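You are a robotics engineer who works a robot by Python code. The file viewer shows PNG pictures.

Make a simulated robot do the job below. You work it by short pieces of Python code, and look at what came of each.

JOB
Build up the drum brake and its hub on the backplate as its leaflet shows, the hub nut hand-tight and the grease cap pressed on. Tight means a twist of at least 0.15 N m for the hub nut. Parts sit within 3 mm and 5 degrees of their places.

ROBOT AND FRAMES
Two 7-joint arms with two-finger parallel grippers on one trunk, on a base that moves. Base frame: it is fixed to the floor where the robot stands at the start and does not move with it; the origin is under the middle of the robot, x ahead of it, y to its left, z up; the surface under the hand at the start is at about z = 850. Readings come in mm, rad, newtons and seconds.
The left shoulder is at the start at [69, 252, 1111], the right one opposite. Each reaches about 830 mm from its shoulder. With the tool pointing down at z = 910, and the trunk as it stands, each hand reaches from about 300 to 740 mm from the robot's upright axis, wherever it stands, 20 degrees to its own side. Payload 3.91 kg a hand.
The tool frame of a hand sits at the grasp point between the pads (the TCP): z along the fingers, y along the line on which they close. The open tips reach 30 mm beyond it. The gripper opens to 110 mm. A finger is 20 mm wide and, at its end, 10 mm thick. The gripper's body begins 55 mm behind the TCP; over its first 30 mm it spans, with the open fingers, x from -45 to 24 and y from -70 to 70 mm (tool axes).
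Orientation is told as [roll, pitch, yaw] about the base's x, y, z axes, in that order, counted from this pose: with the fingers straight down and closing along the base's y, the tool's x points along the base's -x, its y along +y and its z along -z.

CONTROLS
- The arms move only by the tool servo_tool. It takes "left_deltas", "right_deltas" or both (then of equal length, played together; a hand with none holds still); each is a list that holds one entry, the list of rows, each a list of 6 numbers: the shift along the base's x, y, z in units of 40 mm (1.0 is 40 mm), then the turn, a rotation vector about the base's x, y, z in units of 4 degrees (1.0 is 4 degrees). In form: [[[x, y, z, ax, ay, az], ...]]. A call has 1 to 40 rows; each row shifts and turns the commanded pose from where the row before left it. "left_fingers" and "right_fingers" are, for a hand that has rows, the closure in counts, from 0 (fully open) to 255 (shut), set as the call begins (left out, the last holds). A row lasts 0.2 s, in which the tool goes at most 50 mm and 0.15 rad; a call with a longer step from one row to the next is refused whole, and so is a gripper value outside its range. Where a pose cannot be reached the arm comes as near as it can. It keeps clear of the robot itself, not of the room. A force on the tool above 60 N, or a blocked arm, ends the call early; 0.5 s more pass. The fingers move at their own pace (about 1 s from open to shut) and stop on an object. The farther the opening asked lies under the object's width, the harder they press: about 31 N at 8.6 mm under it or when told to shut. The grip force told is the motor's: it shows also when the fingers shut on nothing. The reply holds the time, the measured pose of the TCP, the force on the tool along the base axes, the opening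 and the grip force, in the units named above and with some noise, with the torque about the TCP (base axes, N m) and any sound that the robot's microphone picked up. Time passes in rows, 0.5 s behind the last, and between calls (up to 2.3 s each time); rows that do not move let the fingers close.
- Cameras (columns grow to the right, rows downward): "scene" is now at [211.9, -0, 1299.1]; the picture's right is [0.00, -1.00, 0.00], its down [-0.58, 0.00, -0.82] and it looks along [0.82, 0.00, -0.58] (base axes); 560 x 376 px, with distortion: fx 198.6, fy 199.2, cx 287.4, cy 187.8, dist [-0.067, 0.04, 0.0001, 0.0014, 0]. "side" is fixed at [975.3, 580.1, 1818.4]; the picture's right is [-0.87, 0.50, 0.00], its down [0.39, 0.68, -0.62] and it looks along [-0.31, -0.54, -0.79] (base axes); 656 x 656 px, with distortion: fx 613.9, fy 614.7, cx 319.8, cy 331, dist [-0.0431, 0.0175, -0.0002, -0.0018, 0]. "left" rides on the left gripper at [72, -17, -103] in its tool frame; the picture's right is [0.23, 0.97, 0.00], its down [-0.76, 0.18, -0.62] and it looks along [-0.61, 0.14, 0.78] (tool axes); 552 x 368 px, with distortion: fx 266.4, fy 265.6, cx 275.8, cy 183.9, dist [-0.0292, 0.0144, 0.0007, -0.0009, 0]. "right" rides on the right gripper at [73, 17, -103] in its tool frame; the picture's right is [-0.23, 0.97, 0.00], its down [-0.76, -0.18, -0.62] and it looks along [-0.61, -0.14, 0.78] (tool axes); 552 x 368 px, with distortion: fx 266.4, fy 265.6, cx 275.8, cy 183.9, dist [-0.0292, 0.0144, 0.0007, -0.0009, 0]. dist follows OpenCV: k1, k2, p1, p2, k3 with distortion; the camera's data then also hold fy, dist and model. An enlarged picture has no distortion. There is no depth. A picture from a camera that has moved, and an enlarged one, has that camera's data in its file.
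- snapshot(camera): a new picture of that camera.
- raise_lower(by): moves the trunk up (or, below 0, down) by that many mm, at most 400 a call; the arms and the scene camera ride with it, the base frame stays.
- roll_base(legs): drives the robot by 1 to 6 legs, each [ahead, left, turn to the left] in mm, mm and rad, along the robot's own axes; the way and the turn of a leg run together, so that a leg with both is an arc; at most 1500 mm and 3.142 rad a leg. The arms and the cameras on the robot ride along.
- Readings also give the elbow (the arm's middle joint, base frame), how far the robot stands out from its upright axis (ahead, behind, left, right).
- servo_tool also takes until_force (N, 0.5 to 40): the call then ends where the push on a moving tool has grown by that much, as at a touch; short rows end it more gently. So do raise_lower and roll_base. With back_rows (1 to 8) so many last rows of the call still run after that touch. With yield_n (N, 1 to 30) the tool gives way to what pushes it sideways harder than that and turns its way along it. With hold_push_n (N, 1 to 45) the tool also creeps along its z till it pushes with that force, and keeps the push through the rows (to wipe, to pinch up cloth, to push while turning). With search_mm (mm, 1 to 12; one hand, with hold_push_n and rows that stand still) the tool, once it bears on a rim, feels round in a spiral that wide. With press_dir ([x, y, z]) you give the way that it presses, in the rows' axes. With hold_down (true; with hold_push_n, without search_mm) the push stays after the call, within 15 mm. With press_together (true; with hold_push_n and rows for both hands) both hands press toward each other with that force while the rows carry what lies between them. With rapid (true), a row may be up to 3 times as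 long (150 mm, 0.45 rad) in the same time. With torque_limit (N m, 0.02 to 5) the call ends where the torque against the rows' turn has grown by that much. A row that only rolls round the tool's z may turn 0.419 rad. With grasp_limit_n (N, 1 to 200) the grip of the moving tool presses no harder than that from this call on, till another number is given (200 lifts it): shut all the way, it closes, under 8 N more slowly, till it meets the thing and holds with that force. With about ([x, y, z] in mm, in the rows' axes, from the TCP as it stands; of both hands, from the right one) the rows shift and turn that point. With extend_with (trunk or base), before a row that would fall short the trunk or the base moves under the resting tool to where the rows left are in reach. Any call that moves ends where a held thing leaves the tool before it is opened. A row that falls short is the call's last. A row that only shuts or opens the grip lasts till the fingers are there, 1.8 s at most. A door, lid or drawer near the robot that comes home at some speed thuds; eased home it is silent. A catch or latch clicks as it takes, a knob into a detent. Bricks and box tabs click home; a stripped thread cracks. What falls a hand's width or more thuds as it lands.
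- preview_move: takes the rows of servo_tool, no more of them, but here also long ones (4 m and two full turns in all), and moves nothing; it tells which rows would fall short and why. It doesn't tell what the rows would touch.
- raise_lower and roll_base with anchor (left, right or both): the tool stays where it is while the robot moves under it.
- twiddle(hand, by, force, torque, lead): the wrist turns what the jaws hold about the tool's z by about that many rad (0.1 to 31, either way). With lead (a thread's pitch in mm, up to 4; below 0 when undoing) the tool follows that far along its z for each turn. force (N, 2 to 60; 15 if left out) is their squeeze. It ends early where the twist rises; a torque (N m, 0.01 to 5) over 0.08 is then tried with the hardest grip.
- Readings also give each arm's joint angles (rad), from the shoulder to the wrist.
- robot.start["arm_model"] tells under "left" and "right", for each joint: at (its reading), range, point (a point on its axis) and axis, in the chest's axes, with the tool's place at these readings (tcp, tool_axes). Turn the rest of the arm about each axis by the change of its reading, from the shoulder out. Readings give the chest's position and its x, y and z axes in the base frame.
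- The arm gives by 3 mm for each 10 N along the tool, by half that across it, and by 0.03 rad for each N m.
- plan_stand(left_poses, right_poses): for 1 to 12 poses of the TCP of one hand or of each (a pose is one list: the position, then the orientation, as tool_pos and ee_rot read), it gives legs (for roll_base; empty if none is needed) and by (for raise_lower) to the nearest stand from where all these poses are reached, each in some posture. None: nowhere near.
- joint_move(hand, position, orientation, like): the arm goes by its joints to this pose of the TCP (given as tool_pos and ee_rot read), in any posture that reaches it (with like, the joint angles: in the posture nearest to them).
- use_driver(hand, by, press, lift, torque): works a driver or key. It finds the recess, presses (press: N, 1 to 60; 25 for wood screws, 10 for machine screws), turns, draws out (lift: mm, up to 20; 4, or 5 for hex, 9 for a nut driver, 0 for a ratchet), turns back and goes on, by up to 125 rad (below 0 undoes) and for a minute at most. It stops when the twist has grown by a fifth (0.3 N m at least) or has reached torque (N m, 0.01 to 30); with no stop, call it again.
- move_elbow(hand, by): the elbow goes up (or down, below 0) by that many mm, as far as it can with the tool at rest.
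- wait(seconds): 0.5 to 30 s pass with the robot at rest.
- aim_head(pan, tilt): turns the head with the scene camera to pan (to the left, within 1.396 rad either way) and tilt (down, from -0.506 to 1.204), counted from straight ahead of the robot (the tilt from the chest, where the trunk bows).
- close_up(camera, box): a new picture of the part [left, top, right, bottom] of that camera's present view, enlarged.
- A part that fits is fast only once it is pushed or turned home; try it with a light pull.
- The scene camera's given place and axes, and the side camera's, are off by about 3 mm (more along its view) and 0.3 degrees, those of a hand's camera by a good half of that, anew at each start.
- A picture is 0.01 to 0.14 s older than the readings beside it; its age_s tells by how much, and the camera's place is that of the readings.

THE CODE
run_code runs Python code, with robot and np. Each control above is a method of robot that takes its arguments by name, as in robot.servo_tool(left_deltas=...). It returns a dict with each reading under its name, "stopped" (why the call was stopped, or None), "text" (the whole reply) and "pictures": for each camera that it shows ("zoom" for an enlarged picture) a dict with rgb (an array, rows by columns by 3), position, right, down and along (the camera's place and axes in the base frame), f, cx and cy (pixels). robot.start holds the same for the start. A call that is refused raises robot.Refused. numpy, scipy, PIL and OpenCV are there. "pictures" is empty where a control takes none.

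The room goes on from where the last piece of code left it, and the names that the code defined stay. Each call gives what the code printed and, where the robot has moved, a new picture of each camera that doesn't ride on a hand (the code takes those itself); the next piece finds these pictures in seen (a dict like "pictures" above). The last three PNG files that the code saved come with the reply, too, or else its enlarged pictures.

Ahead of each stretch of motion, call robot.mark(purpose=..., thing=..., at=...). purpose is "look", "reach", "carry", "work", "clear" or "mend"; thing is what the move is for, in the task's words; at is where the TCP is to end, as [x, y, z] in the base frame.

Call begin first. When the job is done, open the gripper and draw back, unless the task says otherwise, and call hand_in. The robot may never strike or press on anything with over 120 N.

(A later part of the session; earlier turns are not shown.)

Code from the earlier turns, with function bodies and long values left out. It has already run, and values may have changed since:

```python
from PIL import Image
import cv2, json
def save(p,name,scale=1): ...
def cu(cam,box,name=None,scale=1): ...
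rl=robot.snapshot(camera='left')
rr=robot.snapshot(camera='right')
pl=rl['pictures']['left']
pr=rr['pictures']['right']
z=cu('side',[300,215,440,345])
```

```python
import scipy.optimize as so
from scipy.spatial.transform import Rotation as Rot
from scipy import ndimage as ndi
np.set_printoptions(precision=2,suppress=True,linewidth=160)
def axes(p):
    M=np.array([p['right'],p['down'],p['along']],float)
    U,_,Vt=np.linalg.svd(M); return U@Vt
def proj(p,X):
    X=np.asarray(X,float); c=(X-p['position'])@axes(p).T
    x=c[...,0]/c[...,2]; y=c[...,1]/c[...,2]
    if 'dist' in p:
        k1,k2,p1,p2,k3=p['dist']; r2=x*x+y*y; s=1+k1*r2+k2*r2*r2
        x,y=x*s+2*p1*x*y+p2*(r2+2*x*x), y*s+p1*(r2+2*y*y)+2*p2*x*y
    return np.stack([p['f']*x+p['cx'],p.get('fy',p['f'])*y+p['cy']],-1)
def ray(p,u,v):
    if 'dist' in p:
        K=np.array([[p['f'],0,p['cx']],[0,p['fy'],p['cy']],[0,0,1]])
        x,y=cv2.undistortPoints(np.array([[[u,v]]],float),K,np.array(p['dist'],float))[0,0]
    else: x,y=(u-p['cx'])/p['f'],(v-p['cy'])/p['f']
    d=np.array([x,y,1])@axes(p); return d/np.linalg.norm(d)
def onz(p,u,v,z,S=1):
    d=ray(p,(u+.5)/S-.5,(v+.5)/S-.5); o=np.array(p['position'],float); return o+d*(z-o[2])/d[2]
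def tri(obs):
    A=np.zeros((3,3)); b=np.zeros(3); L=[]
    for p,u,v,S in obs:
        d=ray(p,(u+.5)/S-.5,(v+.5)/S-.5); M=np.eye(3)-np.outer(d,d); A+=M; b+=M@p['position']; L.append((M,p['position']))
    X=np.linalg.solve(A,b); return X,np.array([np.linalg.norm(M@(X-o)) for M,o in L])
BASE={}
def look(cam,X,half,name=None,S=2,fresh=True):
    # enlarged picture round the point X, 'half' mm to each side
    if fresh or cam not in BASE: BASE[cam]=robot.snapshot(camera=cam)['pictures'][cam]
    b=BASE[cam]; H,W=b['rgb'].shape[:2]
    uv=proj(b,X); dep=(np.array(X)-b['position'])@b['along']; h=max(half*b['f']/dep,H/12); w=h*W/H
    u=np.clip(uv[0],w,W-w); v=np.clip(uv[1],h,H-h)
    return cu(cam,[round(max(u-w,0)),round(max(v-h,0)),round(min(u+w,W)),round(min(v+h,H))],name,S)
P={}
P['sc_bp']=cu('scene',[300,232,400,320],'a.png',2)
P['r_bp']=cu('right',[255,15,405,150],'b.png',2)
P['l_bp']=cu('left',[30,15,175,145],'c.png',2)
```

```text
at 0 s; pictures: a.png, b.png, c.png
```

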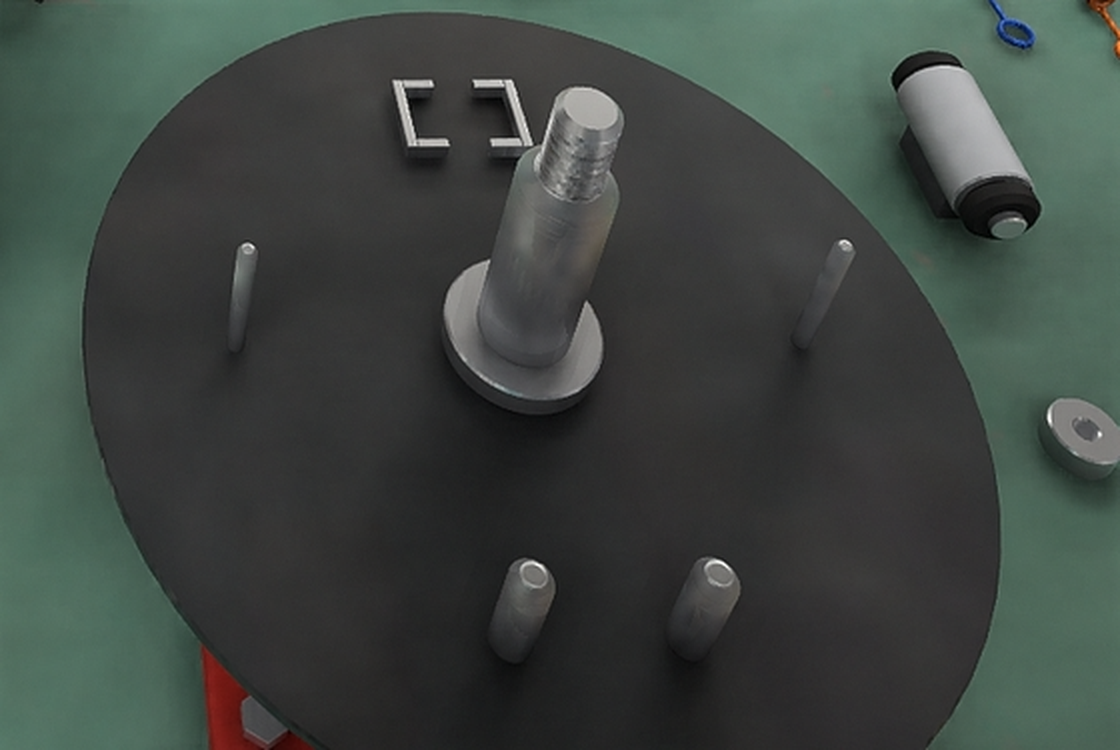

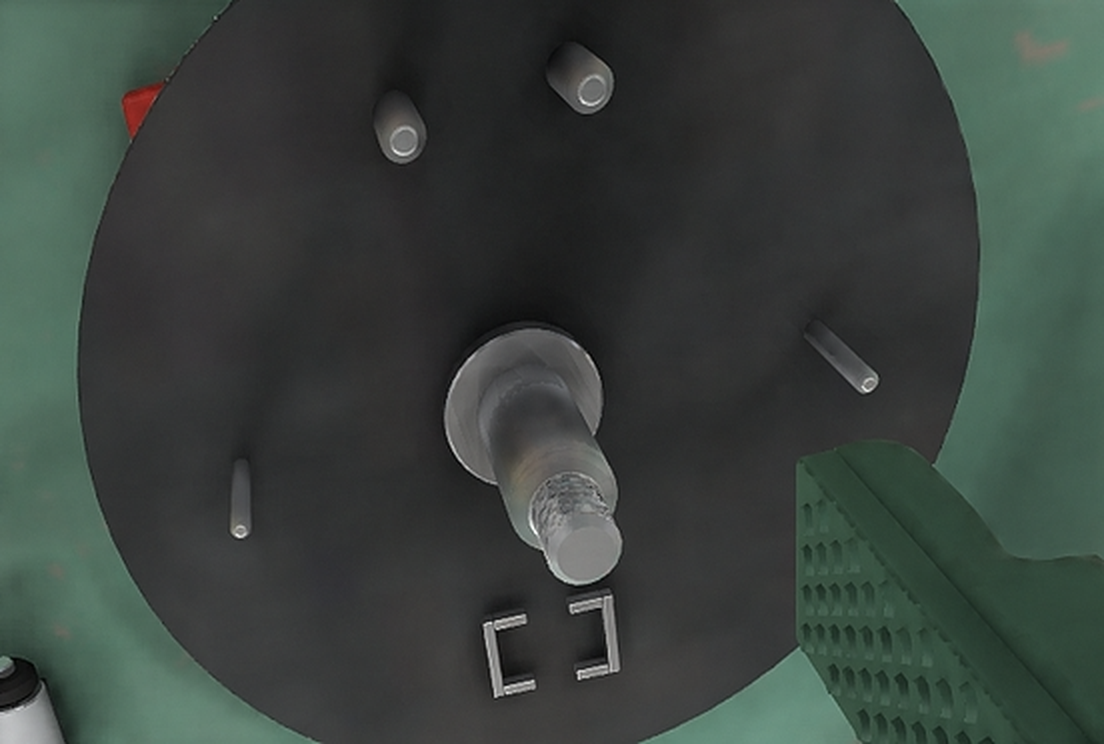

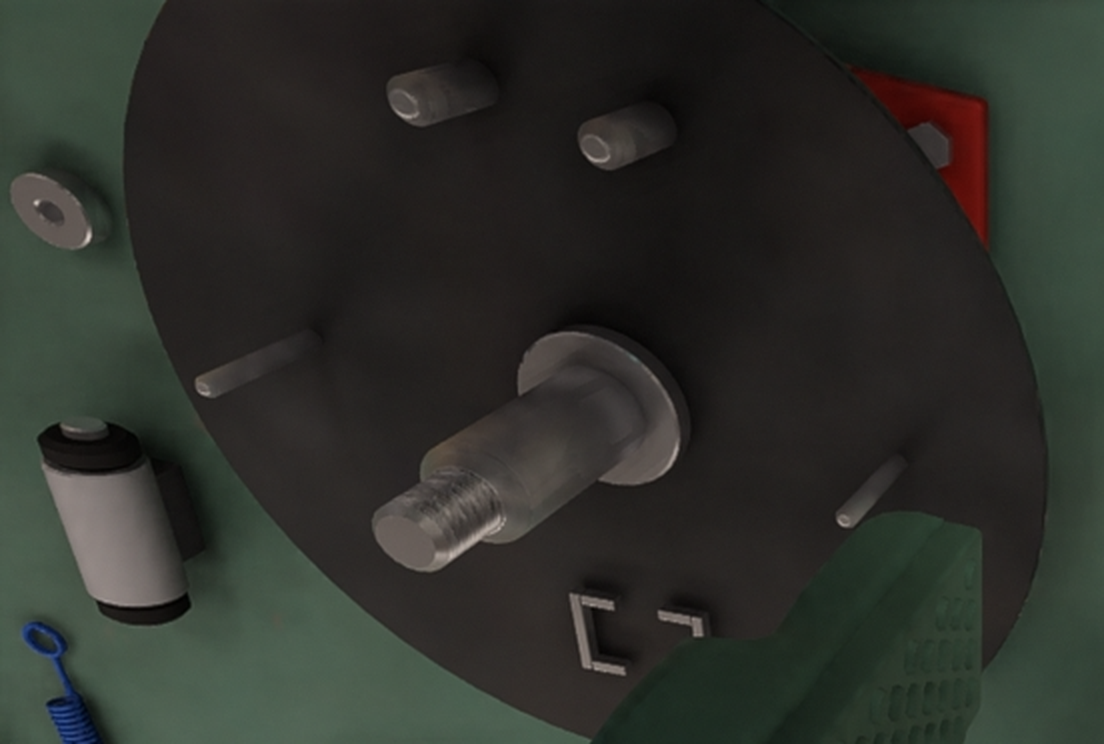

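```python
P['sd_bp']=cu('side',[300,215,440,345])
O={'axle':dict(sc=(588,108),r=(585,551),l=(405,542),sd=(533,225)),
'pinR':dict(sc=(845,245),r=(240,532),l=(204,388),sd=(373,205)),
'pinL':dict(sc=(247,248),r=(869,384),l=(844,520),sd=(675,545)),
'ancR':dict(sc=(718,572),r=(403,141),l=(403,102),sd=(693,261)),
'ancL':dict(sc=(534,574),r=(593,90),l=(595,149),sd=(777,350)),
'cupR':dict(sc=(1087,428),l=(49,211),sd=(209,225))}
SS=dict(sc=2,r=2,l=2,sd=1.6)
for k,o in O.items():
    print(k,*tri([(P[c+'_bp'],*uv,SS[c]) for c,uv in o.items()]))
    if 'r' in o: print('   hands only',*tri([(P[c+'_bp'],*uv,SS[c]) for c,uv in o.items() if c in 'rl']), 'sc+sd',*tri([(P[c+'_bp'],*uv,SS[c]) for c,uv in o.items() if c in ('sc','sd')]))
```

```text
axle [ 456.59 -126.05  995.38] [1.59 2.67 5.42 2.29]
   hands only [ 460.65 -126.12  989.09] [3.24 3.24] sc+sd [ 455.05 -127.31  995.98] [0.73 0.73]
pinR [ 457.46 -199.81  942.85] [2.18 2.05 5.72 2.4 ]
   hands only [ 462.26 -201.53  934.57] [3. 3.] sc+sd [ 455.7  -201.49  943.07] [0.78 0.78]
pinL [456.04 -52.49 943.19] [1.47 2.62 4.85 1.93]
   hands only [459.51 -51.73 937.41] [3.1 3.1] sc+sd [454.6  -53.42 943.56] [0.85 0.85]
ancR [ 385.58 -146.89  931.44] [2.28 2.14 5.82 2.39]
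   hands only [ 388.54 -147.3   924.71] [3.4 3.4] sc+sd [ 383.64 -148.3   931.69] [0.96 0.96]
ancL [ 385.27 -106.9   931.7 ] [2.51 2.18 5.92 2.14]
   hands only [ 388.16 -106.6   925.82] [3.56 3.56] sc+sd [ 383.16 -108.37  931.65] [0.76 0.76]
cupR [ 456.77 -288.3   862.58] [3.57 5.   2.49]
at 0 s; pictures: 027_zoom.png
```

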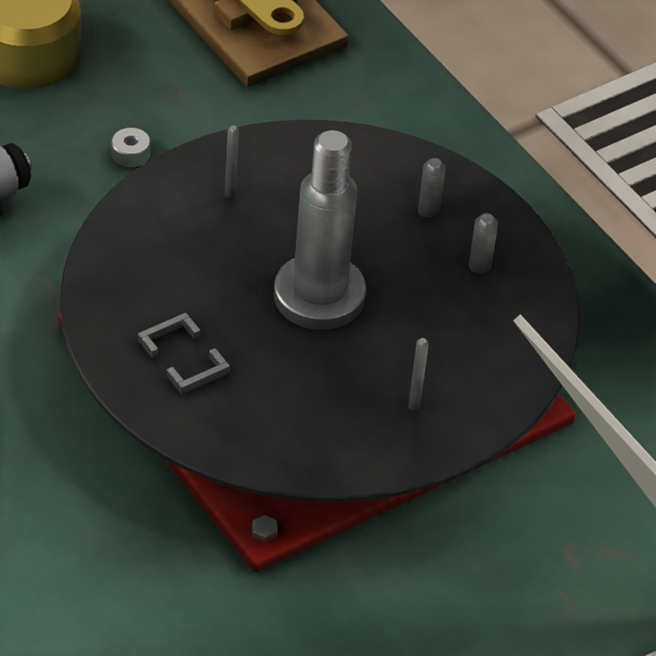

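```python
for c in ['left','right']:
    for i in range(4):
        p=robot.snapshot(camera=c)['pictures'][c]; print(c,p['position'],np.round(p['along'],4).tolist(),np.round(p['right'],4).tolist())
print(P['l_bp']['position'],P['l_bp']['along'].tolist(),P['r_bp']['position'],P['r_bp']['along'].tolist())
def ortho(p,x0,x1,y0,y1,z,ppm=4,grid=10,name=None,gain=1.0):
    # top view on the plane z: up is +x, left is +y
    xs=x1-(np.arange(int((x1-x0)*ppm))+.5)/ppm; ys=y1-(np.arange(int((y1-y0)*ppm))+.5)/ppm
    X,Y=np.meshgrid(xs,ys,indexing='ij'); uv=proj(p,np.stack([X,Y,np.full_like(X,z)],-1)).astype(np.float32)
    im=cv2.remap(np.asarray(p['rgb']).astype(np.uint8),uv[...,0],uv[...,1],cv2.INTER_CUBIC)
    im=np.clip(255*(im/255.)**(1/gain),0,255).astype(np.uint8)
    if grid:
        ov=im.copy()
        for x in np.arange(np.ceil(x0/grid)*grid,x1,grid):
            r=int(round((x1-x)*ppm-.5)); cv2.line(ov,(0,r),(im.shape[1],r),(255,255,0),1)
        for y in np.arange(np.ceil(y0/grid)*grid,y1,grid):
            c=int(round((y1-y)*ppm-.5)); cv2.line(ov,(c,0),(c,im.shape[0]),(255,255,0),1)
        im=cv2.addWeighted(im,.75,ov,.25,0)
        st=grid*max(1,int(np.ceil(38/(grid*ppm))))
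        for x in np.arange(np.ceil(x0/st)*st,x1,st): cv2.putText(im,'%g'%x,(1,int((x1-x)*ppm)+4),0,.38,(255,255,0),1,cv2.LINE_AA)
        for y in np.arange(np.ceil(y0/st)*st,y1,st): cv2.putText(im,'%g'%y,(int((y1-y)*ppm)-14,11),0,.38,(255,255,0),1,cv2.LINE_AA)
    if name: Image.fromarray(im).save(name)
    return im
s=robot.snapshot(camera='side')['pictures']['side']; P['sd0']=s
ortho(s,250,900,-700,560,855,ppm=1.1,grid=50,name='a.png')
s=robot.snapshot(camera='scene')['pictures']['scene']; P['sc0']=s
ortho(s,250,900,-700,560,855,ppm=1.1,grid=50,name='b.png');
```

```text
left [ 279.6   85.5 1303.4] [0.6059, 0.1403, -0.783] [-0.2281, 0.9737, -0.0022]
left [ 279.6   85.5 1303.4] [0.6059, 0.1403, -0.783] [-0.2281, 0.9737, -0.0022]
left [ 279.6   85.5 1303.4] [0.6059, 0.1403, -0.783] [-0.2281, 0.9737, -0.0022]
left [ 279.6   85.5 1303.4] [0.6059, 0.1403, -0.783] [-0.2281, 0.9737, -0.0022]
right [ 319.4 -165.6 1273.4] [0.6059, -0.1414, -0.7829] [0.2278, 0.9737, 0.0005]
right [ 319.4 -165.6 1273.4] [0.6059, -0.1414, -0.7829] [0.2278, 0.9737, 0.0005]
right [ 319.4 -165.6 1273.4] [0.6059, -0.1414, -0.7829] [0.2278, 0.9737, 0.0005]
right [ 319.4 -165.6 1273.4] [0.6059, -0.1414, -0.7829] [0.2278, 0.9737, 0.0005]
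[ 279.6   85.5 1303.4] [0.6059, 0.1403, -0.783] [ 319.4 -165.6 1273.4] [0.6059, -0.1414, -0.7829]
at 0 s; pictures: a.png, b.png
```

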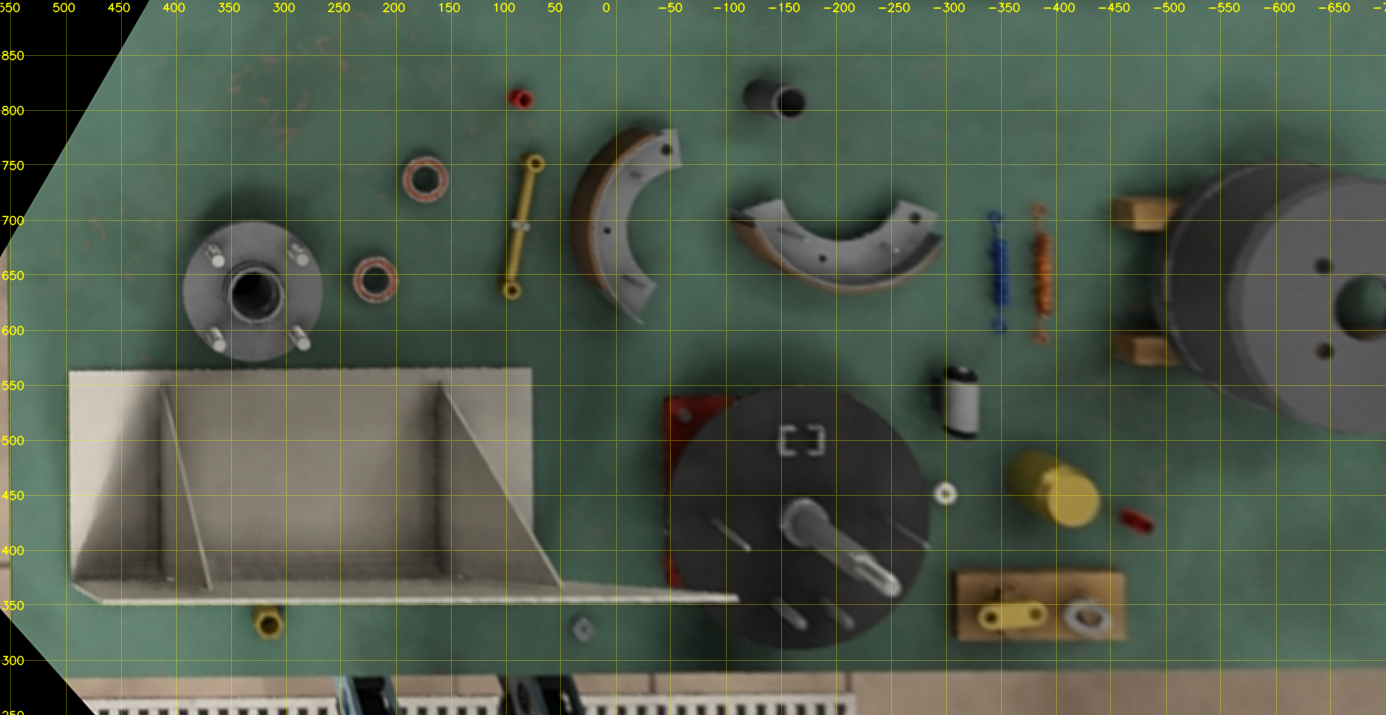

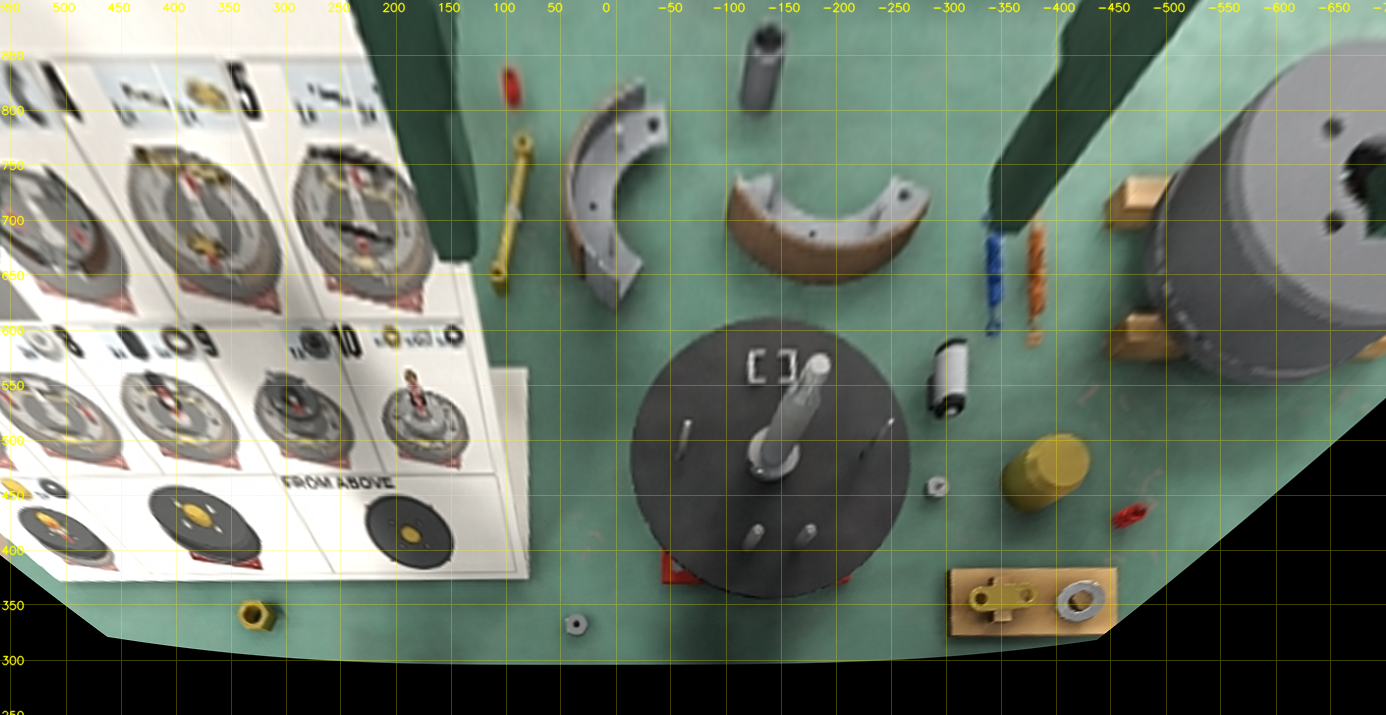

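```python
def T2(a,b,pa,pb,Sa=2,Sb=1.6): 
    X,e=tri([(pa,*a,Sa),(pb,*b,Sb)]); return X,e
# heights on a vertical axis from one view
def zon(p,u,v,xy,S):
    d=ray(p,(u+.5)/S-.5,(v+.5)/S-.5); o=np.array(p['position']); t=((np.array(xy)-o[:2])@d[:2])/(d[:2]@d[:2]); return o+t*d
print('pinL foot',T2((236,346),(663,650),P['sc_bp'],P['sd_bp']))
print('pinR foot',T2((800,342),(366,313),P['sc_bp'],P['sd_bp']))
print('ancL foot',T2((511,641),(769,423),P['sc_bp'],P['sd_bp']))
print('bracket corners: far-left',T2((393,80),(290,619),P['sc_bp'],P['sd_bp']),'far-right',T2((512,79),(221,538),P['sc_bp'],P['sd_bp']),'near-left',T2((407,147),(367,585),P['sc_bp'],P['sd_bp']))
P['sc_sh']=cu('scene',[245,175,385,245]); P['sd_sh']=cu('side',[190,260,350,420])
for k,a,b in [('A anchor',(414,267),(410,770)),('A hold',(291,375),(725,801)),('A long top',(330,393),(824,639)),('A long foot',(331,448),(826,701)),('A short top',(348,272),(526,786)),('A short foot',(348,299),(527,817)),
 ('B anchor',(953,359),(279,187)),('B hold',(774,417),(497,316)),('B long top',(679,320),(470,368)),('B long foot',(671,377),(476,430)),('B short top',(909,372),(382,186)),('B short foot',(904,399),(386,218)),('spacer top',(618,175),(120,559)),
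 ('A rim top end',(346,487),(920,606)),('B rim top end',(589,329),(484,490))]:
    print(k,*T2(a,b,P['sc_sh'],P['sd_sh']))
P['sd_cyl']=cu('side',[262,218,332,288],'a.png',1.6)
P['r_cyl']=cu('right',[185,120,280,183],'b.png',2)
P['sc_cyl']=cu('scene',[360,215,453,277],'c.png',2)
```

```text
pinL foot (array([453.86, -53.56, 902.06]), array([0.8, 0.8]))
pinR foot (array([ 455.67, -201.9 ,  901.07]), array([1.01, 1.01]))
ancL foot (array([ 382.16, -108.11,  902.96]), array([0.88, 0.88]))
bracket corners: far-left (array([ 536.79, -108.78,  906.84]), array([0.75, 0.75])) far-right (array([ 537.54, -144.49,  905.97]), array([0.27, 0.27])) near-left (array([ 512.64, -108.66,  906.95]), array([0.98, 0.98]))
A anchor [766.72 -34.72 870.14] [0.85 0.85]
A hold [694.3   18.64 870.21] [0.66 0.66]
A long top [652.33   2.08 898.85] [1.07 1.07]
A long foot [652.52   2.31 869.58] [0.43 0.43]
A short top [744.27  -4.81 884.6 ] [0.56 0.56]
A short foot [744.94  -4.92 869.21] [0.62 0.62]
B anchor [ 705.38 -256.34  869.48] [1. 1.]
B hold [ 669.58 -173.54  870.18] [0.78 0.78]
B long top [ 694.9  -136.67  898.91] [0.67 0.67]
B long foot [ 694.95 -137.31  868.69] [0.81 0.81]
B short top [ 681.27 -227.96  883.77] [1.11 1.11]
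B short foot [ 681.37 -228.67  868.82] [0.57 0.57]
spacer top [ 811.65 -130.34  889.1 ] [0.62 0.62]
A rim top end [617.55  -3.68 884.43] [0.86 0.86]
B rim top end [ 707.48 -104.07  883.93] [1.01 1.01]
at 0 s; pictures: a.png, b.png, c.png
```

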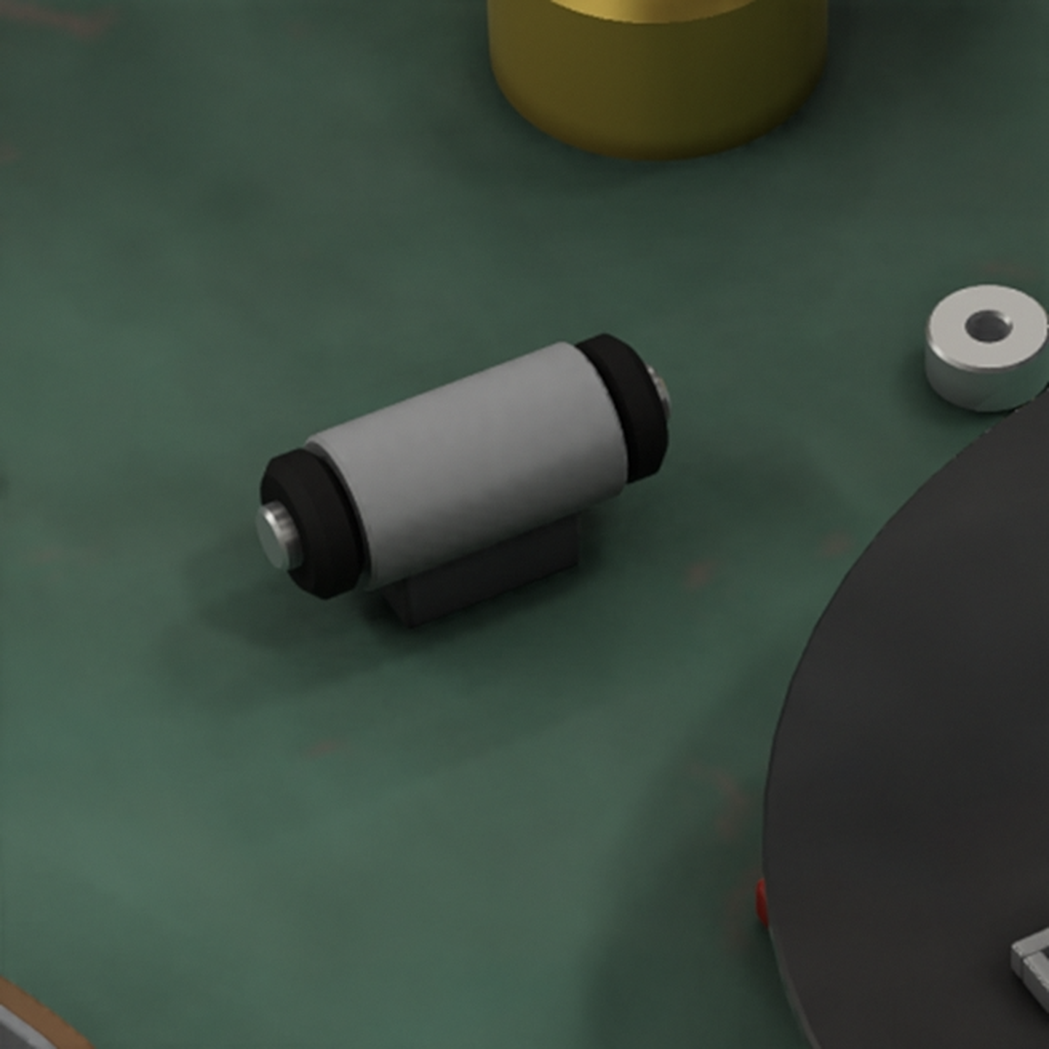

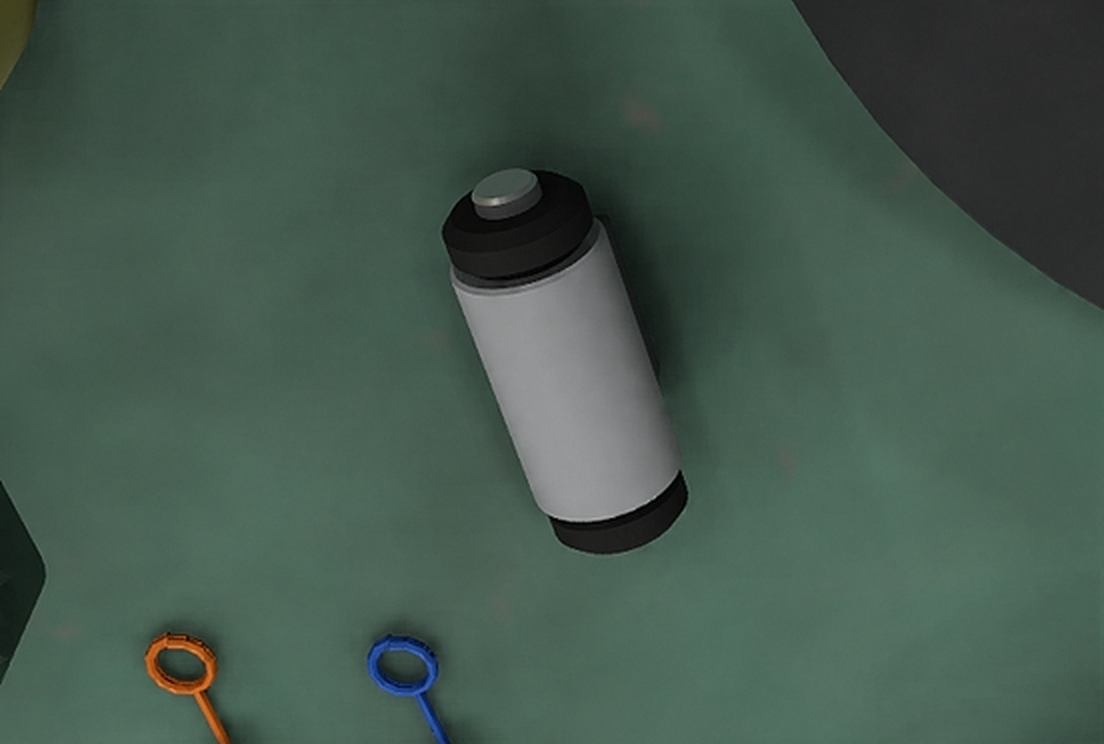

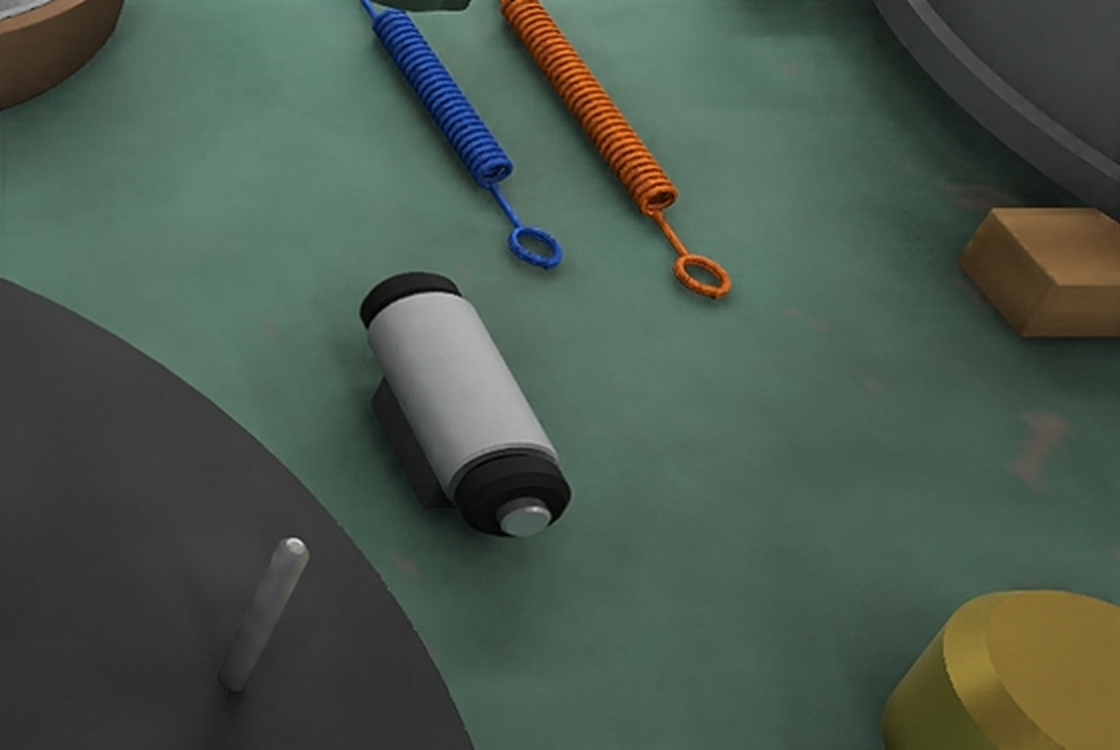

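```python
d2r=np.pi/180
def ps(l=None,r=None):
    kw={}
    if l: kw['left_poses']=[[*p[:3],0,0,p[3]*d2r] for p in l]
    if r: kw['right_poses']=[[*p[:3],0,0,p[3]*d2r] for p in r]
    try: return robot.plan_stand(**kw)['text']
    except Exception as e: return repr(e)
R={'cyl':(540,-292,895,0),'cylP':(525,-127,945,-90),'B':(650,-195,902,-76),'A':(700,45,902,0),'AP':(425,-220,952,-165),'BP':(425,-35,952,-165),'plate':(347,-348,895,-90),'washer':(345,-410,895,-90),'blue':(650,-340,882,0),'strut':(700,93,882,0),'red':(425,-455,882,0),'spacer':(812,-130,900,0),'cap':(460,-380,890,0),'redL':(812,93,882,0),'cupL':(330,35,882,0)}
for k,v in R.items(): print('R',k,ps(r=[v]))
L={'A':(700,45,902,0),'AP':(425,-220,952,180),'strut':(700,93,882,0),'strutP':(500,-127,950,90),'redL':(812,93,882,0),'cupL':(330,35,882,0),'b1':(740,180,882,0),'b2':(650,225,882,0),'hub':(650,350,920,0),'nut':(337,325,882,90),'axle':(455,-127,1030,0),'spacer':(812,-130,900,0)}
for k,v in L.items(): print('L',k,ps(l=[v]))
print('all R',ps(r=[R[k] for k in ['cyl','cylP','B','AP','BP','plate','washer','blue','red','cap']]))
print('all L',ps(l=list(L.values())))
# leaflet corners
s=P['sd0']; c=P['sc0']
print(tri([(s,412,278,1),(c,247,171,1)]),tri([(s,616,512,1),(c,19,334,1)]))
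```

```text
R cyl legs: []
by: 0.0
R cylP legs: []
by: 0.0
R B legs: [[75.0, 0.0, 0.0]]
by: 0.0
R A legs: [[150.0, 150.0, 0.0]]
by: 0.0
R AP legs: []
by: 0.0
R BP legs: []
by: 0.0
R plate legs: []
by: 0.0
R washer legs: []
by: 0.0
R blue legs: [[75.0, 0.0, 0.0]]
by: 0.0
R strut legs: [[225.0, 75.0, 0.0]]
by: 0.0
R red legs: []
by: 0.0
R spacer legs: [[225.0, 75.0, 0.0]]
by: 0.0
R cap legs: []
by: 0.0
R redL legs: [[150.0, 75.0, 0.0], [0.0, 0.0, 0.524]]
by: 0.0
R cupL legs: []
by: 0.0
L A legs: [[150.0, -75.0, 0.0]]
by: 0.0
L AP legs: [[0.0, -150.0, 0.0]]
by: 0.0
L strut legs: [[150.0, 0.0, 0.0]]
by: 0.0
L strutP legs: [[0.0, 0.0, -0.262]]
by: 0.0
L redL legs: [[225.0, -150.0, 0.0]]
by: 0.0
L cupL legs: []
by: 0.0
L b1 legs: [[150.0, 0.0, 0.0]]
by: -100.0
L b2 legs: [[75.0, 0.0, 0.0]]
by: 0.0
L hub legs: [[75.0, 0.0, 0.0]]
by: 0.0
L nut legs: []
by: 0.0
L axle legs: [[0.0, -75.0, 0.0]]
by: 0.0
L spacer legs: [[150.0, -150.0, 0.0], [0.0, 0.0, -0.524]]
by: 0.0
all R legs: [[75.0, 75.0, 0.0]]
by: 0.0
all L legs: None
by: None
(array([ 522.31,   75.93, 1115.34]), array([2.85, 2.85])) (array([367.68, 491.46, 862.95]), array([0.61, 0.61]))
at 0 s; pictures: scene, side
```

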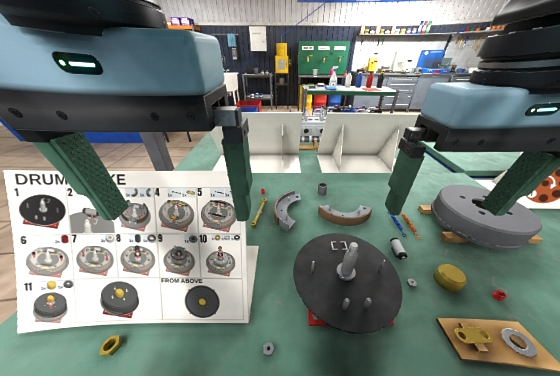

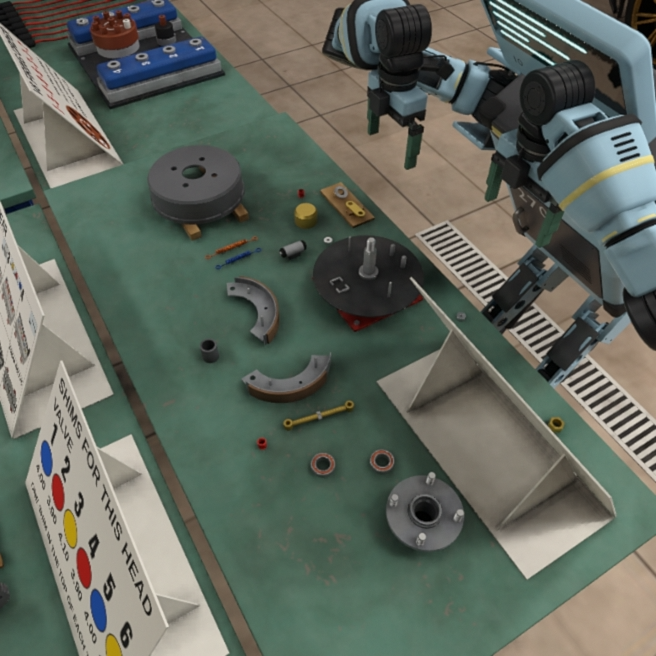

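```python
P['sd_leg']=cu('side',[420,180,656,460],'a.png',1.5)
cu('scene',[200,300,360,376],'b.png',2)
def pv(hand,p,yaw,pitch=0):
    s=robot.start; p0=np.array(s[hand+'_tool_pos'])
    rv=Rot.from_euler('ZY',[yaw,pitch],degrees=True).as_rotvec()/d2r
    row=list((np.array(p)-p0)/40)+list(rv/4)
    r=robot.preview_move(**{hand+'_deltas':[[row]]}); return r
r=pv('right',(650,-195,902),-76); print(r.keys()); print(r['text'])
for p,y in [((650,-380,882),0),((700,45,902),0),((700,45,902),20),((812,-130,900),0)]: print(p,pv('right',p,y)['text'])
for p,y in [((700,45,902),0),((700,93,882),0),((650,350,930),0),((455,-127,1030),0),((455,-127,1030),90),((425,-220,952),170)]: print(p,pv('left',p,y)['text'])
```

```text
dict_keys(['stopped', 'text', 'every row is in reach', 'pictures'])
every row is in reach
(650, -380, 882) every row is in reach
(700, 45, 902) right hand would fall short: row 1 (row 1: the arm would meet the robot's body; short by 74.0 mm and 0.0 rad; no clear posture reaches the last pose from here; it does with the base 71.0 mm ahead and 71.0 to the left and the trunk moved by -150.0; with extend_with the robot looks for a place from which the rows are in reach)
(700, 45, 902) right hand would fall short: row 1 (row 1: the arm would meet the robot's body; short by 74.0 mm and 0.052 rad; no clear posture reaches the last pose from here; it does with the base 71.0 mm ahead and 71.0 to the left and the trunk moved by -150.0; with extend_with the robot looks for a place from which the rows are in reach)
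(812, -130, 900) right hand would fall short: row 1 (row 1: the arm is stretched; short by 135.0 mm and 0.0 rad; no clear posture reaches the last pose from here; it does with the base 200.0 mm ahead and 0.0 to the left; with extend_with the robot looks for a place from which the rows are in reach)
(700, 45, 902) left hand would fall short: row 1 (row 1: the arm is stretched; short by 27.0 mm and 0.0 rad; no clear posture reaches the last pose from here; it does with the base 100.0 mm ahead and 0.0 to the left; it does with the tool turned by [0.0, -0.524, 0.0] rad about the base axes; with extend_with the robot looks for a place from which the rows are in reach)
(700, 93, 882) left hand would fall short: row 1 (row 1: the arm is stretched; short by 12.0 mm and 0.0 rad; the last pose is in reach with the trunk moved by -50.0 mm; with extend_with the robot looks for a place from which the rows are in reach)
(650, 350, 930) every row is in reach
(455, -127, 1030) left hand would fall short: row 1 (row 1: the arm would meet the other arm; short by 48.0 mm and 0.0 rad; the last pose is in reach with the trunk moved by 50.0 mm; with extend_with the robot looks for a place from which the rows are in reach)
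(455, -127, 1030) left hand would fall short: row 1 (row 1: the arm would meet the other arm; short by 44.0 mm and 0.227 rad; the last pose is in reach with the trunk moved by 50.0 mm; with extend_with the robot looks for a place from which the rows are in reach)
(425, -220, 952) left hand would fall short: row 1 (row 1: the arm would meet the other arm; short by 192.0 mm and 1.361 rad; no clear posture reaches the last pose from here; it does with the base -71.0 mm ahead and -71.0 to the left; it does with the tool turned by [-0.524, 0.087, 0.0] rad about the base axes; with extend_with the robot looks for a place from which the rows are in reach)
at 0 s; pictures: scene, side, a.png, b.png
```

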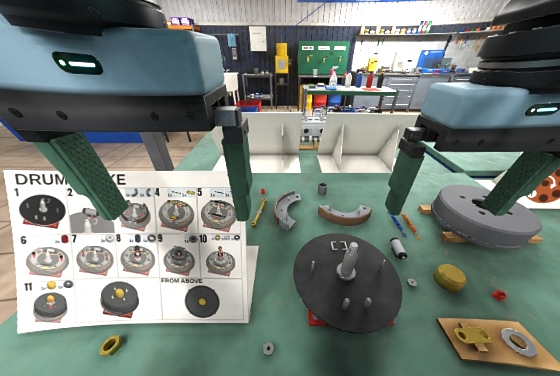

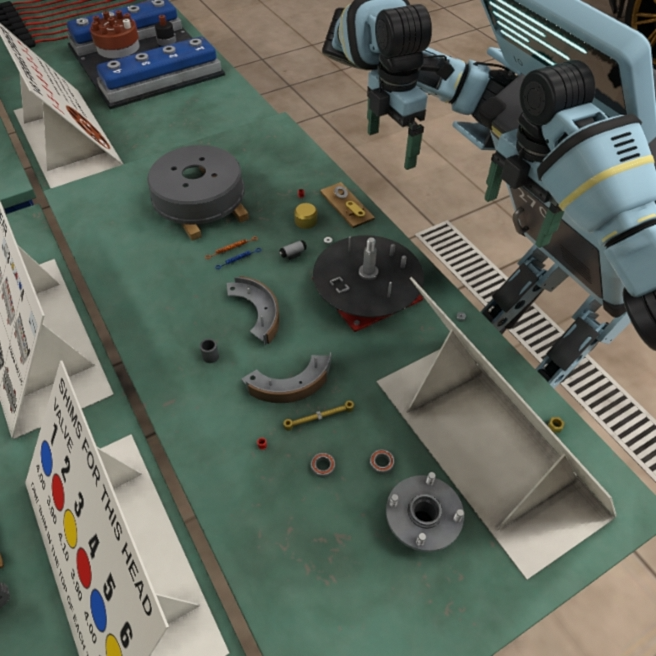

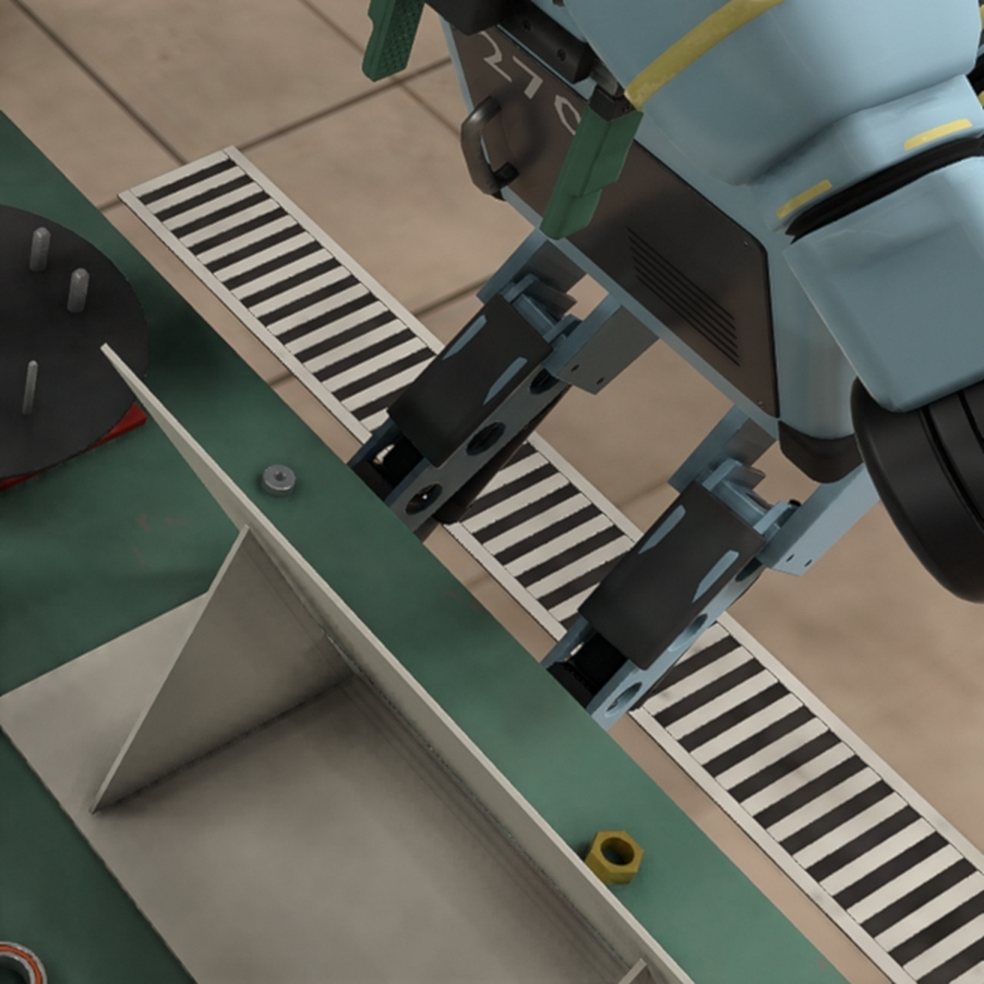

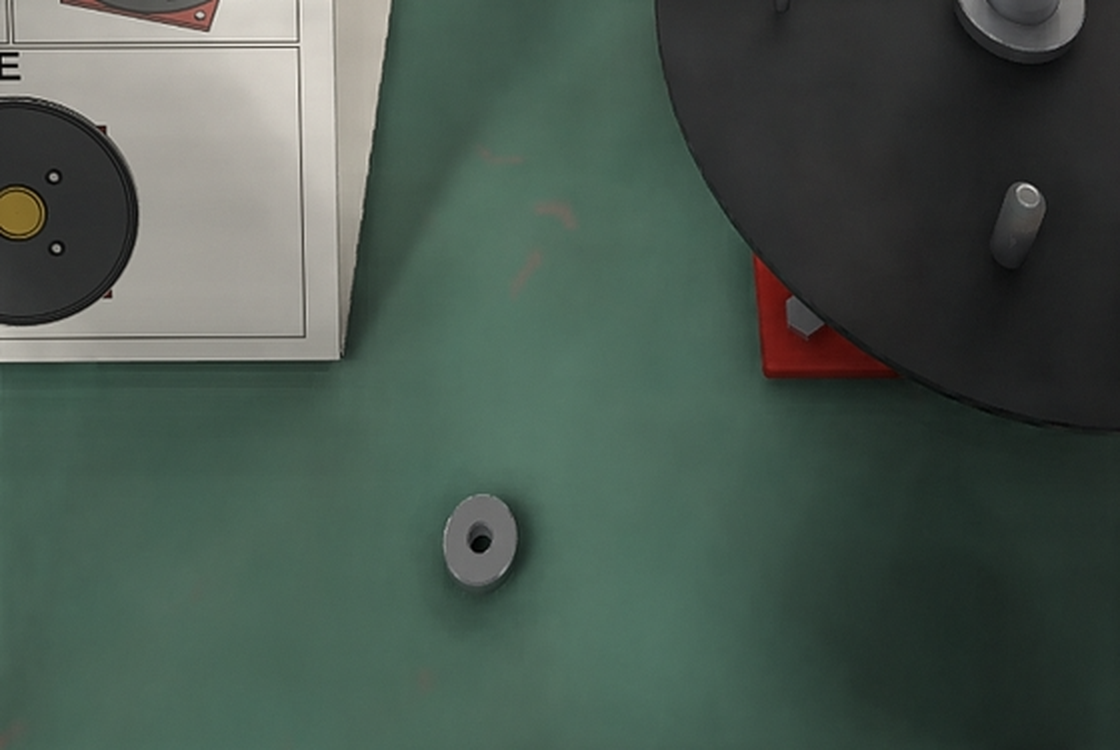

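```python
print('near piston',tri([(P['r_cyl'],505,187,2),(P['sc_cyl'],525,518,2)]))
print('foot corner near-left',tri([(P['sd_cyl'],579,567,1.6),(P['sc_cyl'],424,506,2)]),'far-left',tri([(P['sd_cyl'],412,627,1.6),(P['sc_cyl'],372,402,2)]))
for z in (872,874,876): print(z,onz(P['sd_cyl'],272,537,z,1.6),onz(P['sc_cyl'],525,518,z,2),onz(P['r_cyl'],505,187,z,2))
a=ortho(P['sd_cyl'],495,585,-325,-255,874,ppm=6); b=ortho(P['r_cyl'],495,585,-325,-255,874,ppm=6); c=ortho(P['sc_cyl'],495,585,-325,-255,874,ppm=6)
Image.fromarray(np.hstack([a,b,c])).save('a.png')
a=ortho(P['sd_bp'],500,550,-155,-100,906,ppm=8,grid=5,gain=1.5); b=ortho(P['r_bp'],500,550,-155,-100,906,ppm=8,grid=5,gain=1.5); c=ortho(P['sc_bp'],500,550,-155,-100,906,ppm=8,grid=5,gain=1.5)
Image.fromarray(np.hstack([a,b,c])).save('b.png')
R0=np.diag([-1.,1,-1])
ST=dict(robot.start); YAW={'left':0.,'right':0.}; LOG=[]
def upd(r):
    for k,v in r.items():
        if k not in('pictures',): ST[k]=v
    for h in YAW:
        if h+'_ee_rot' in r:
            y=r[h+'_ee_rot'][2]/d2r; YAW[h]+=(y-YAW[h]+180)%360-180
    return r
def pos(h): return np.array(ST[h+'_tool_pos'],float)
def rot(h): return Rot.from_euler('xyz',ST[h+'_ee_rot'])
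def show(h,r=None):
    print(h,'pos',pos(h),'rpy',np.array(ST[h+'_ee_rot'][:2])/d2r,'%.2f'%YAW[h],'F',ST[h+'_contact_force'],'T',ST[h+'_wrist_torque'],'gap',ST[h+'_finger_gap'],'grip',ST[h+'_gripper_force'],'elbow',ST[h+'_elbow'],'q',np.array(ST[h+'_joint angles']),'t',ST['clock'])
    if r is not None:
        if r.get('stopped'): print('  STOPPED:',r['stopped'])
        ex={k:v for k,v in r.items() if k not in robot.start and k!='pictures'}
        if ex: print('  ',ex)
def cnt(gap): return int(np.clip(round(255*(1-gap/110.)),0,255))
def plan(h,wps,v=36,w=7.5,blend=40,n=None,start=None):
    # wps: (x,y,z,yaw[,pitch]); flowing path with rounded corners, eased at both ends
    p0=np.r_[pos(h),YAW[h],PITCH[h]] if start is None else np.array(start,float)
    W=[p0]+[np.r_[q,0.] if len(q)==4 else np.array(q,float) for q in wps]
    pts=[W[0]]
    for i in range(1,len(W)-1):
        a,b,c=W[i-1],W[i],W[i+1]; la=np.linalg.norm((b-a)[:3])+1e-6; lc=np.linalg.norm((c-b)[:3])+1e-6
        s=b+(a-b)*min(blend/la,.45); e=b+(c-b)*min(blend/lc,.45)
        for t in np.linspace(0,1,9): pts.append((1-t)**2*s+2*t*(1-t)*b+t*t*e)
    pts.append(W[-1]); pts=np.array(pts); d=np.diff(pts,axis=0)
    cost=np.maximum(np.linalg.norm(d[:,:3],axis=1)/v,np.linalg.norm(d[:,3:],axis=1)/w)+1e-9; cs=np.r_[0,np.cumsum(cost)]
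    if n is None: n=int(np.ceil(cs[-1]+2)) if cs[-1]>1.0 else 2
    sp=np.minimum(1,np.minimum((np.arange(n)+.7)/2.2,(n-np.arange(n)-.5)/2.6)); s=np.r_[0,np.cumsum(sp)]; s*=cs[-1]/s[-1]
    Q=np.stack([np.interp(s,cs,pts[:,k]) for k in range(5)],1)
    Rs=[Rot.from_euler('ZY',q[3:5],degrees=True) for q in Q]
    err=(rot(h)*Rs[0].inv()).as_rotvec() if start is None else np.zeros(3)
    Rs=[Rot.from_rotvec(err*(1-s[i]/s[-1]))*Rs[i] for i in range(n+1)]
    rows=[list((Q[i+1,:3]-Q[i,:3])/40)+list((Rs[i+1]*Rs[i].inv()).as_rotvec()/d2r/4) for i in range(n)]
    return [[float(x) for x in r] for r in rows],W[-1]
PITCH={'left':0.,'right':0.}
def go(h,wps,gap=None,v=36,w=7.5,blend=40,check=True,hold=0,quiet=False,**kw):
    rows,end=plan(h,wps,v,w,blend); rows+=[[0.]*6]*hold
    if check:
        t=robot.preview_move(**{h+'_deltas':[rows[:40]]})['text']
        if 'every row is in reach' not in t: print('NOT MOVED:',t); raise RuntimeError('reach')
    if gap is not None: kw[h+'_fingers']=cnt(gap)
    for i in range(0,len(rows),40):
        r=upd(robot.servo_tool(**{h+'_deltas':[rows[i:i+40]]},**kw))
        if r['stopped']: break
    PITCH[h]=end[4]
    if not quiet or r['stopped']: show(h,r)
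    return r
def rel(h,d,dyaw=0,n=2,gap=None,hold=0,drot=None,quiet=False,**kw):
    rv=np.array([0,0,dyaw],float)+(0 if drot is None else np.array(drot))
    rows=[[float(x) for x in list(np.array(d)/40/n)+list(rv/4/n)]]*n+[[0.]*6]*hold
    if gap is not None: kw[h+'_fingers']=cnt(gap)
    r=upd(robot.servo_tool(**{h+'_deltas':[rows]},**kw))
    if not quiet or r['stopped']: show(h,r)
    return r
def grip(h,gap,**kw): return rel(h,[0,0,0],n=1,gap=gap,**kw)
def mark(purpose,thing,at): robot.mark(purpose=purpose,thing=thing,at=[float(x) for x in at[:3]])
```

```text
near piston (array([ 509.6 , -291.7 ,  873.07]), array([0.06, 0.06]))
foot corner near-left (array([ 527.97, -285.92,  851.94]), array([0.77, 0.77])) far-left (array([ 555.64, -286.23,  852.68]), array([1.01, 1.01]))
872 [ 572.97 -296.53  872.  ] [ 510.4  -292.41  872.  ] [ 510.05 -292.06  872.  ]
874 [ 573.82 -294.68  874.  ] [ 509.   -291.04  874.  ] [ 509.1  -291.43  874.  ]
876 [ 574.67 -292.83  876.  ] [ 507.6  -289.67  876.  ] [ 508.15 -290.8   876.  ]
at 0 s; pictures: a.png, b.png
```

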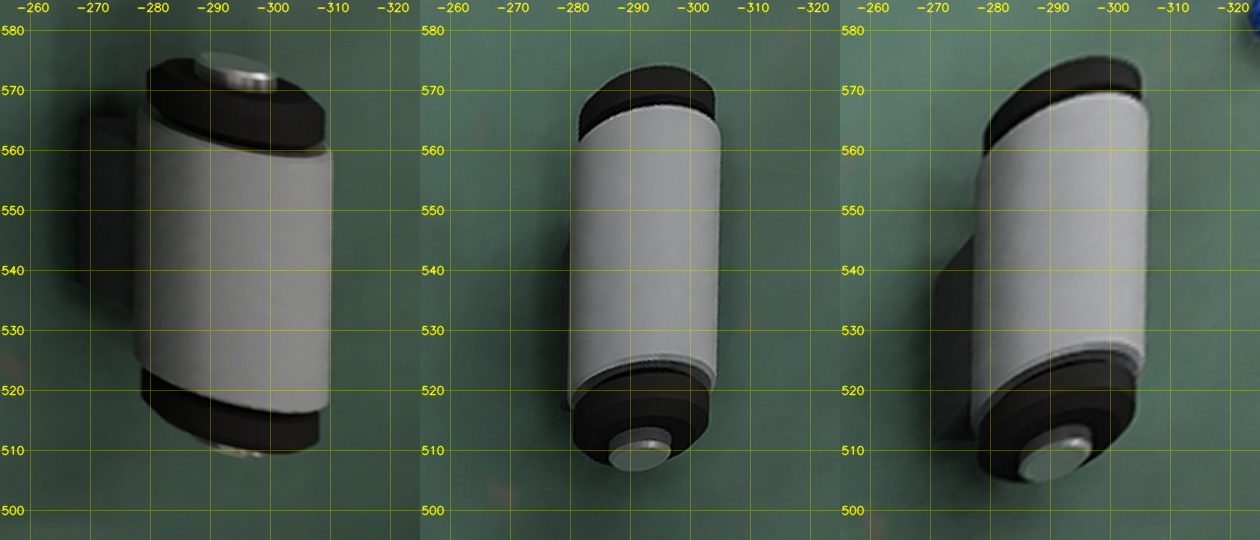

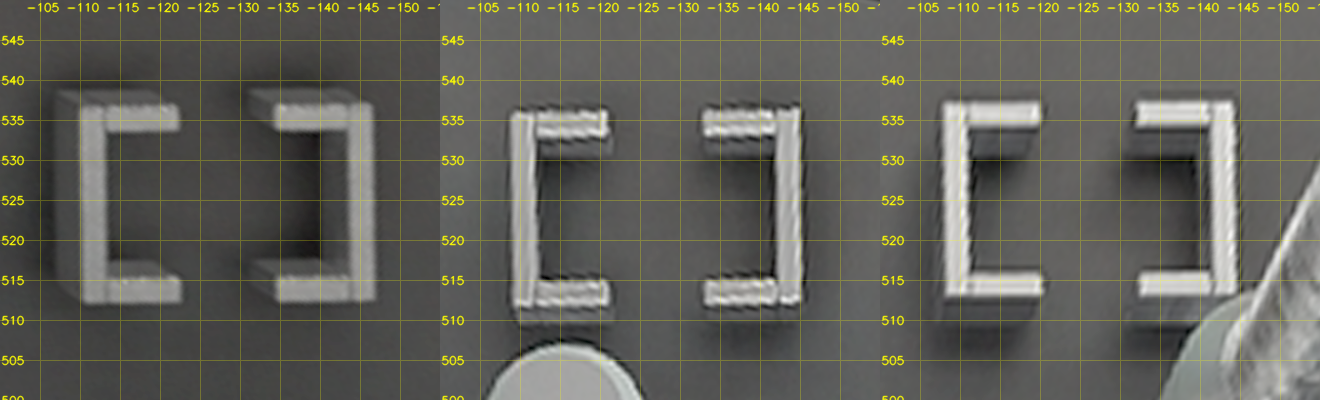

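```python
mark('reach','wheel cylinder',(541.5,-292.5,896))
r=go('right',[(541.5,-292.5,975,-1.3),(541.5,-292.5,935,-1.3)],gap=48)
V={}
p=robot.snapshot(camera='right')['pictures']['right']; save(p,'a.png',1.5)
V['r1_cyl']=look('right',(541.5,-292.5,880),45,'b.png',2)
V['r1_ax']=look('right',(525,-127,906),25,None)
```

```text
right pos [ 544.8 -292.   936.6] rpy [0.11 0.  ] -1.55 F [-0.6, 0.3, 0.1] T [0.01, 0.01, -0.02] gap 48.0 grip 0.0 elbow [304.8, -485.9, 1126.0] q [ 2.16  0.87 -1.63  1.66 -1.51  1.57 -2.33] t 2.6
   {"right joints allow a turn about the tool's z of": [5.236, -0.524]}
at 3 s; pictures: scene, side, a.png, b.png
```

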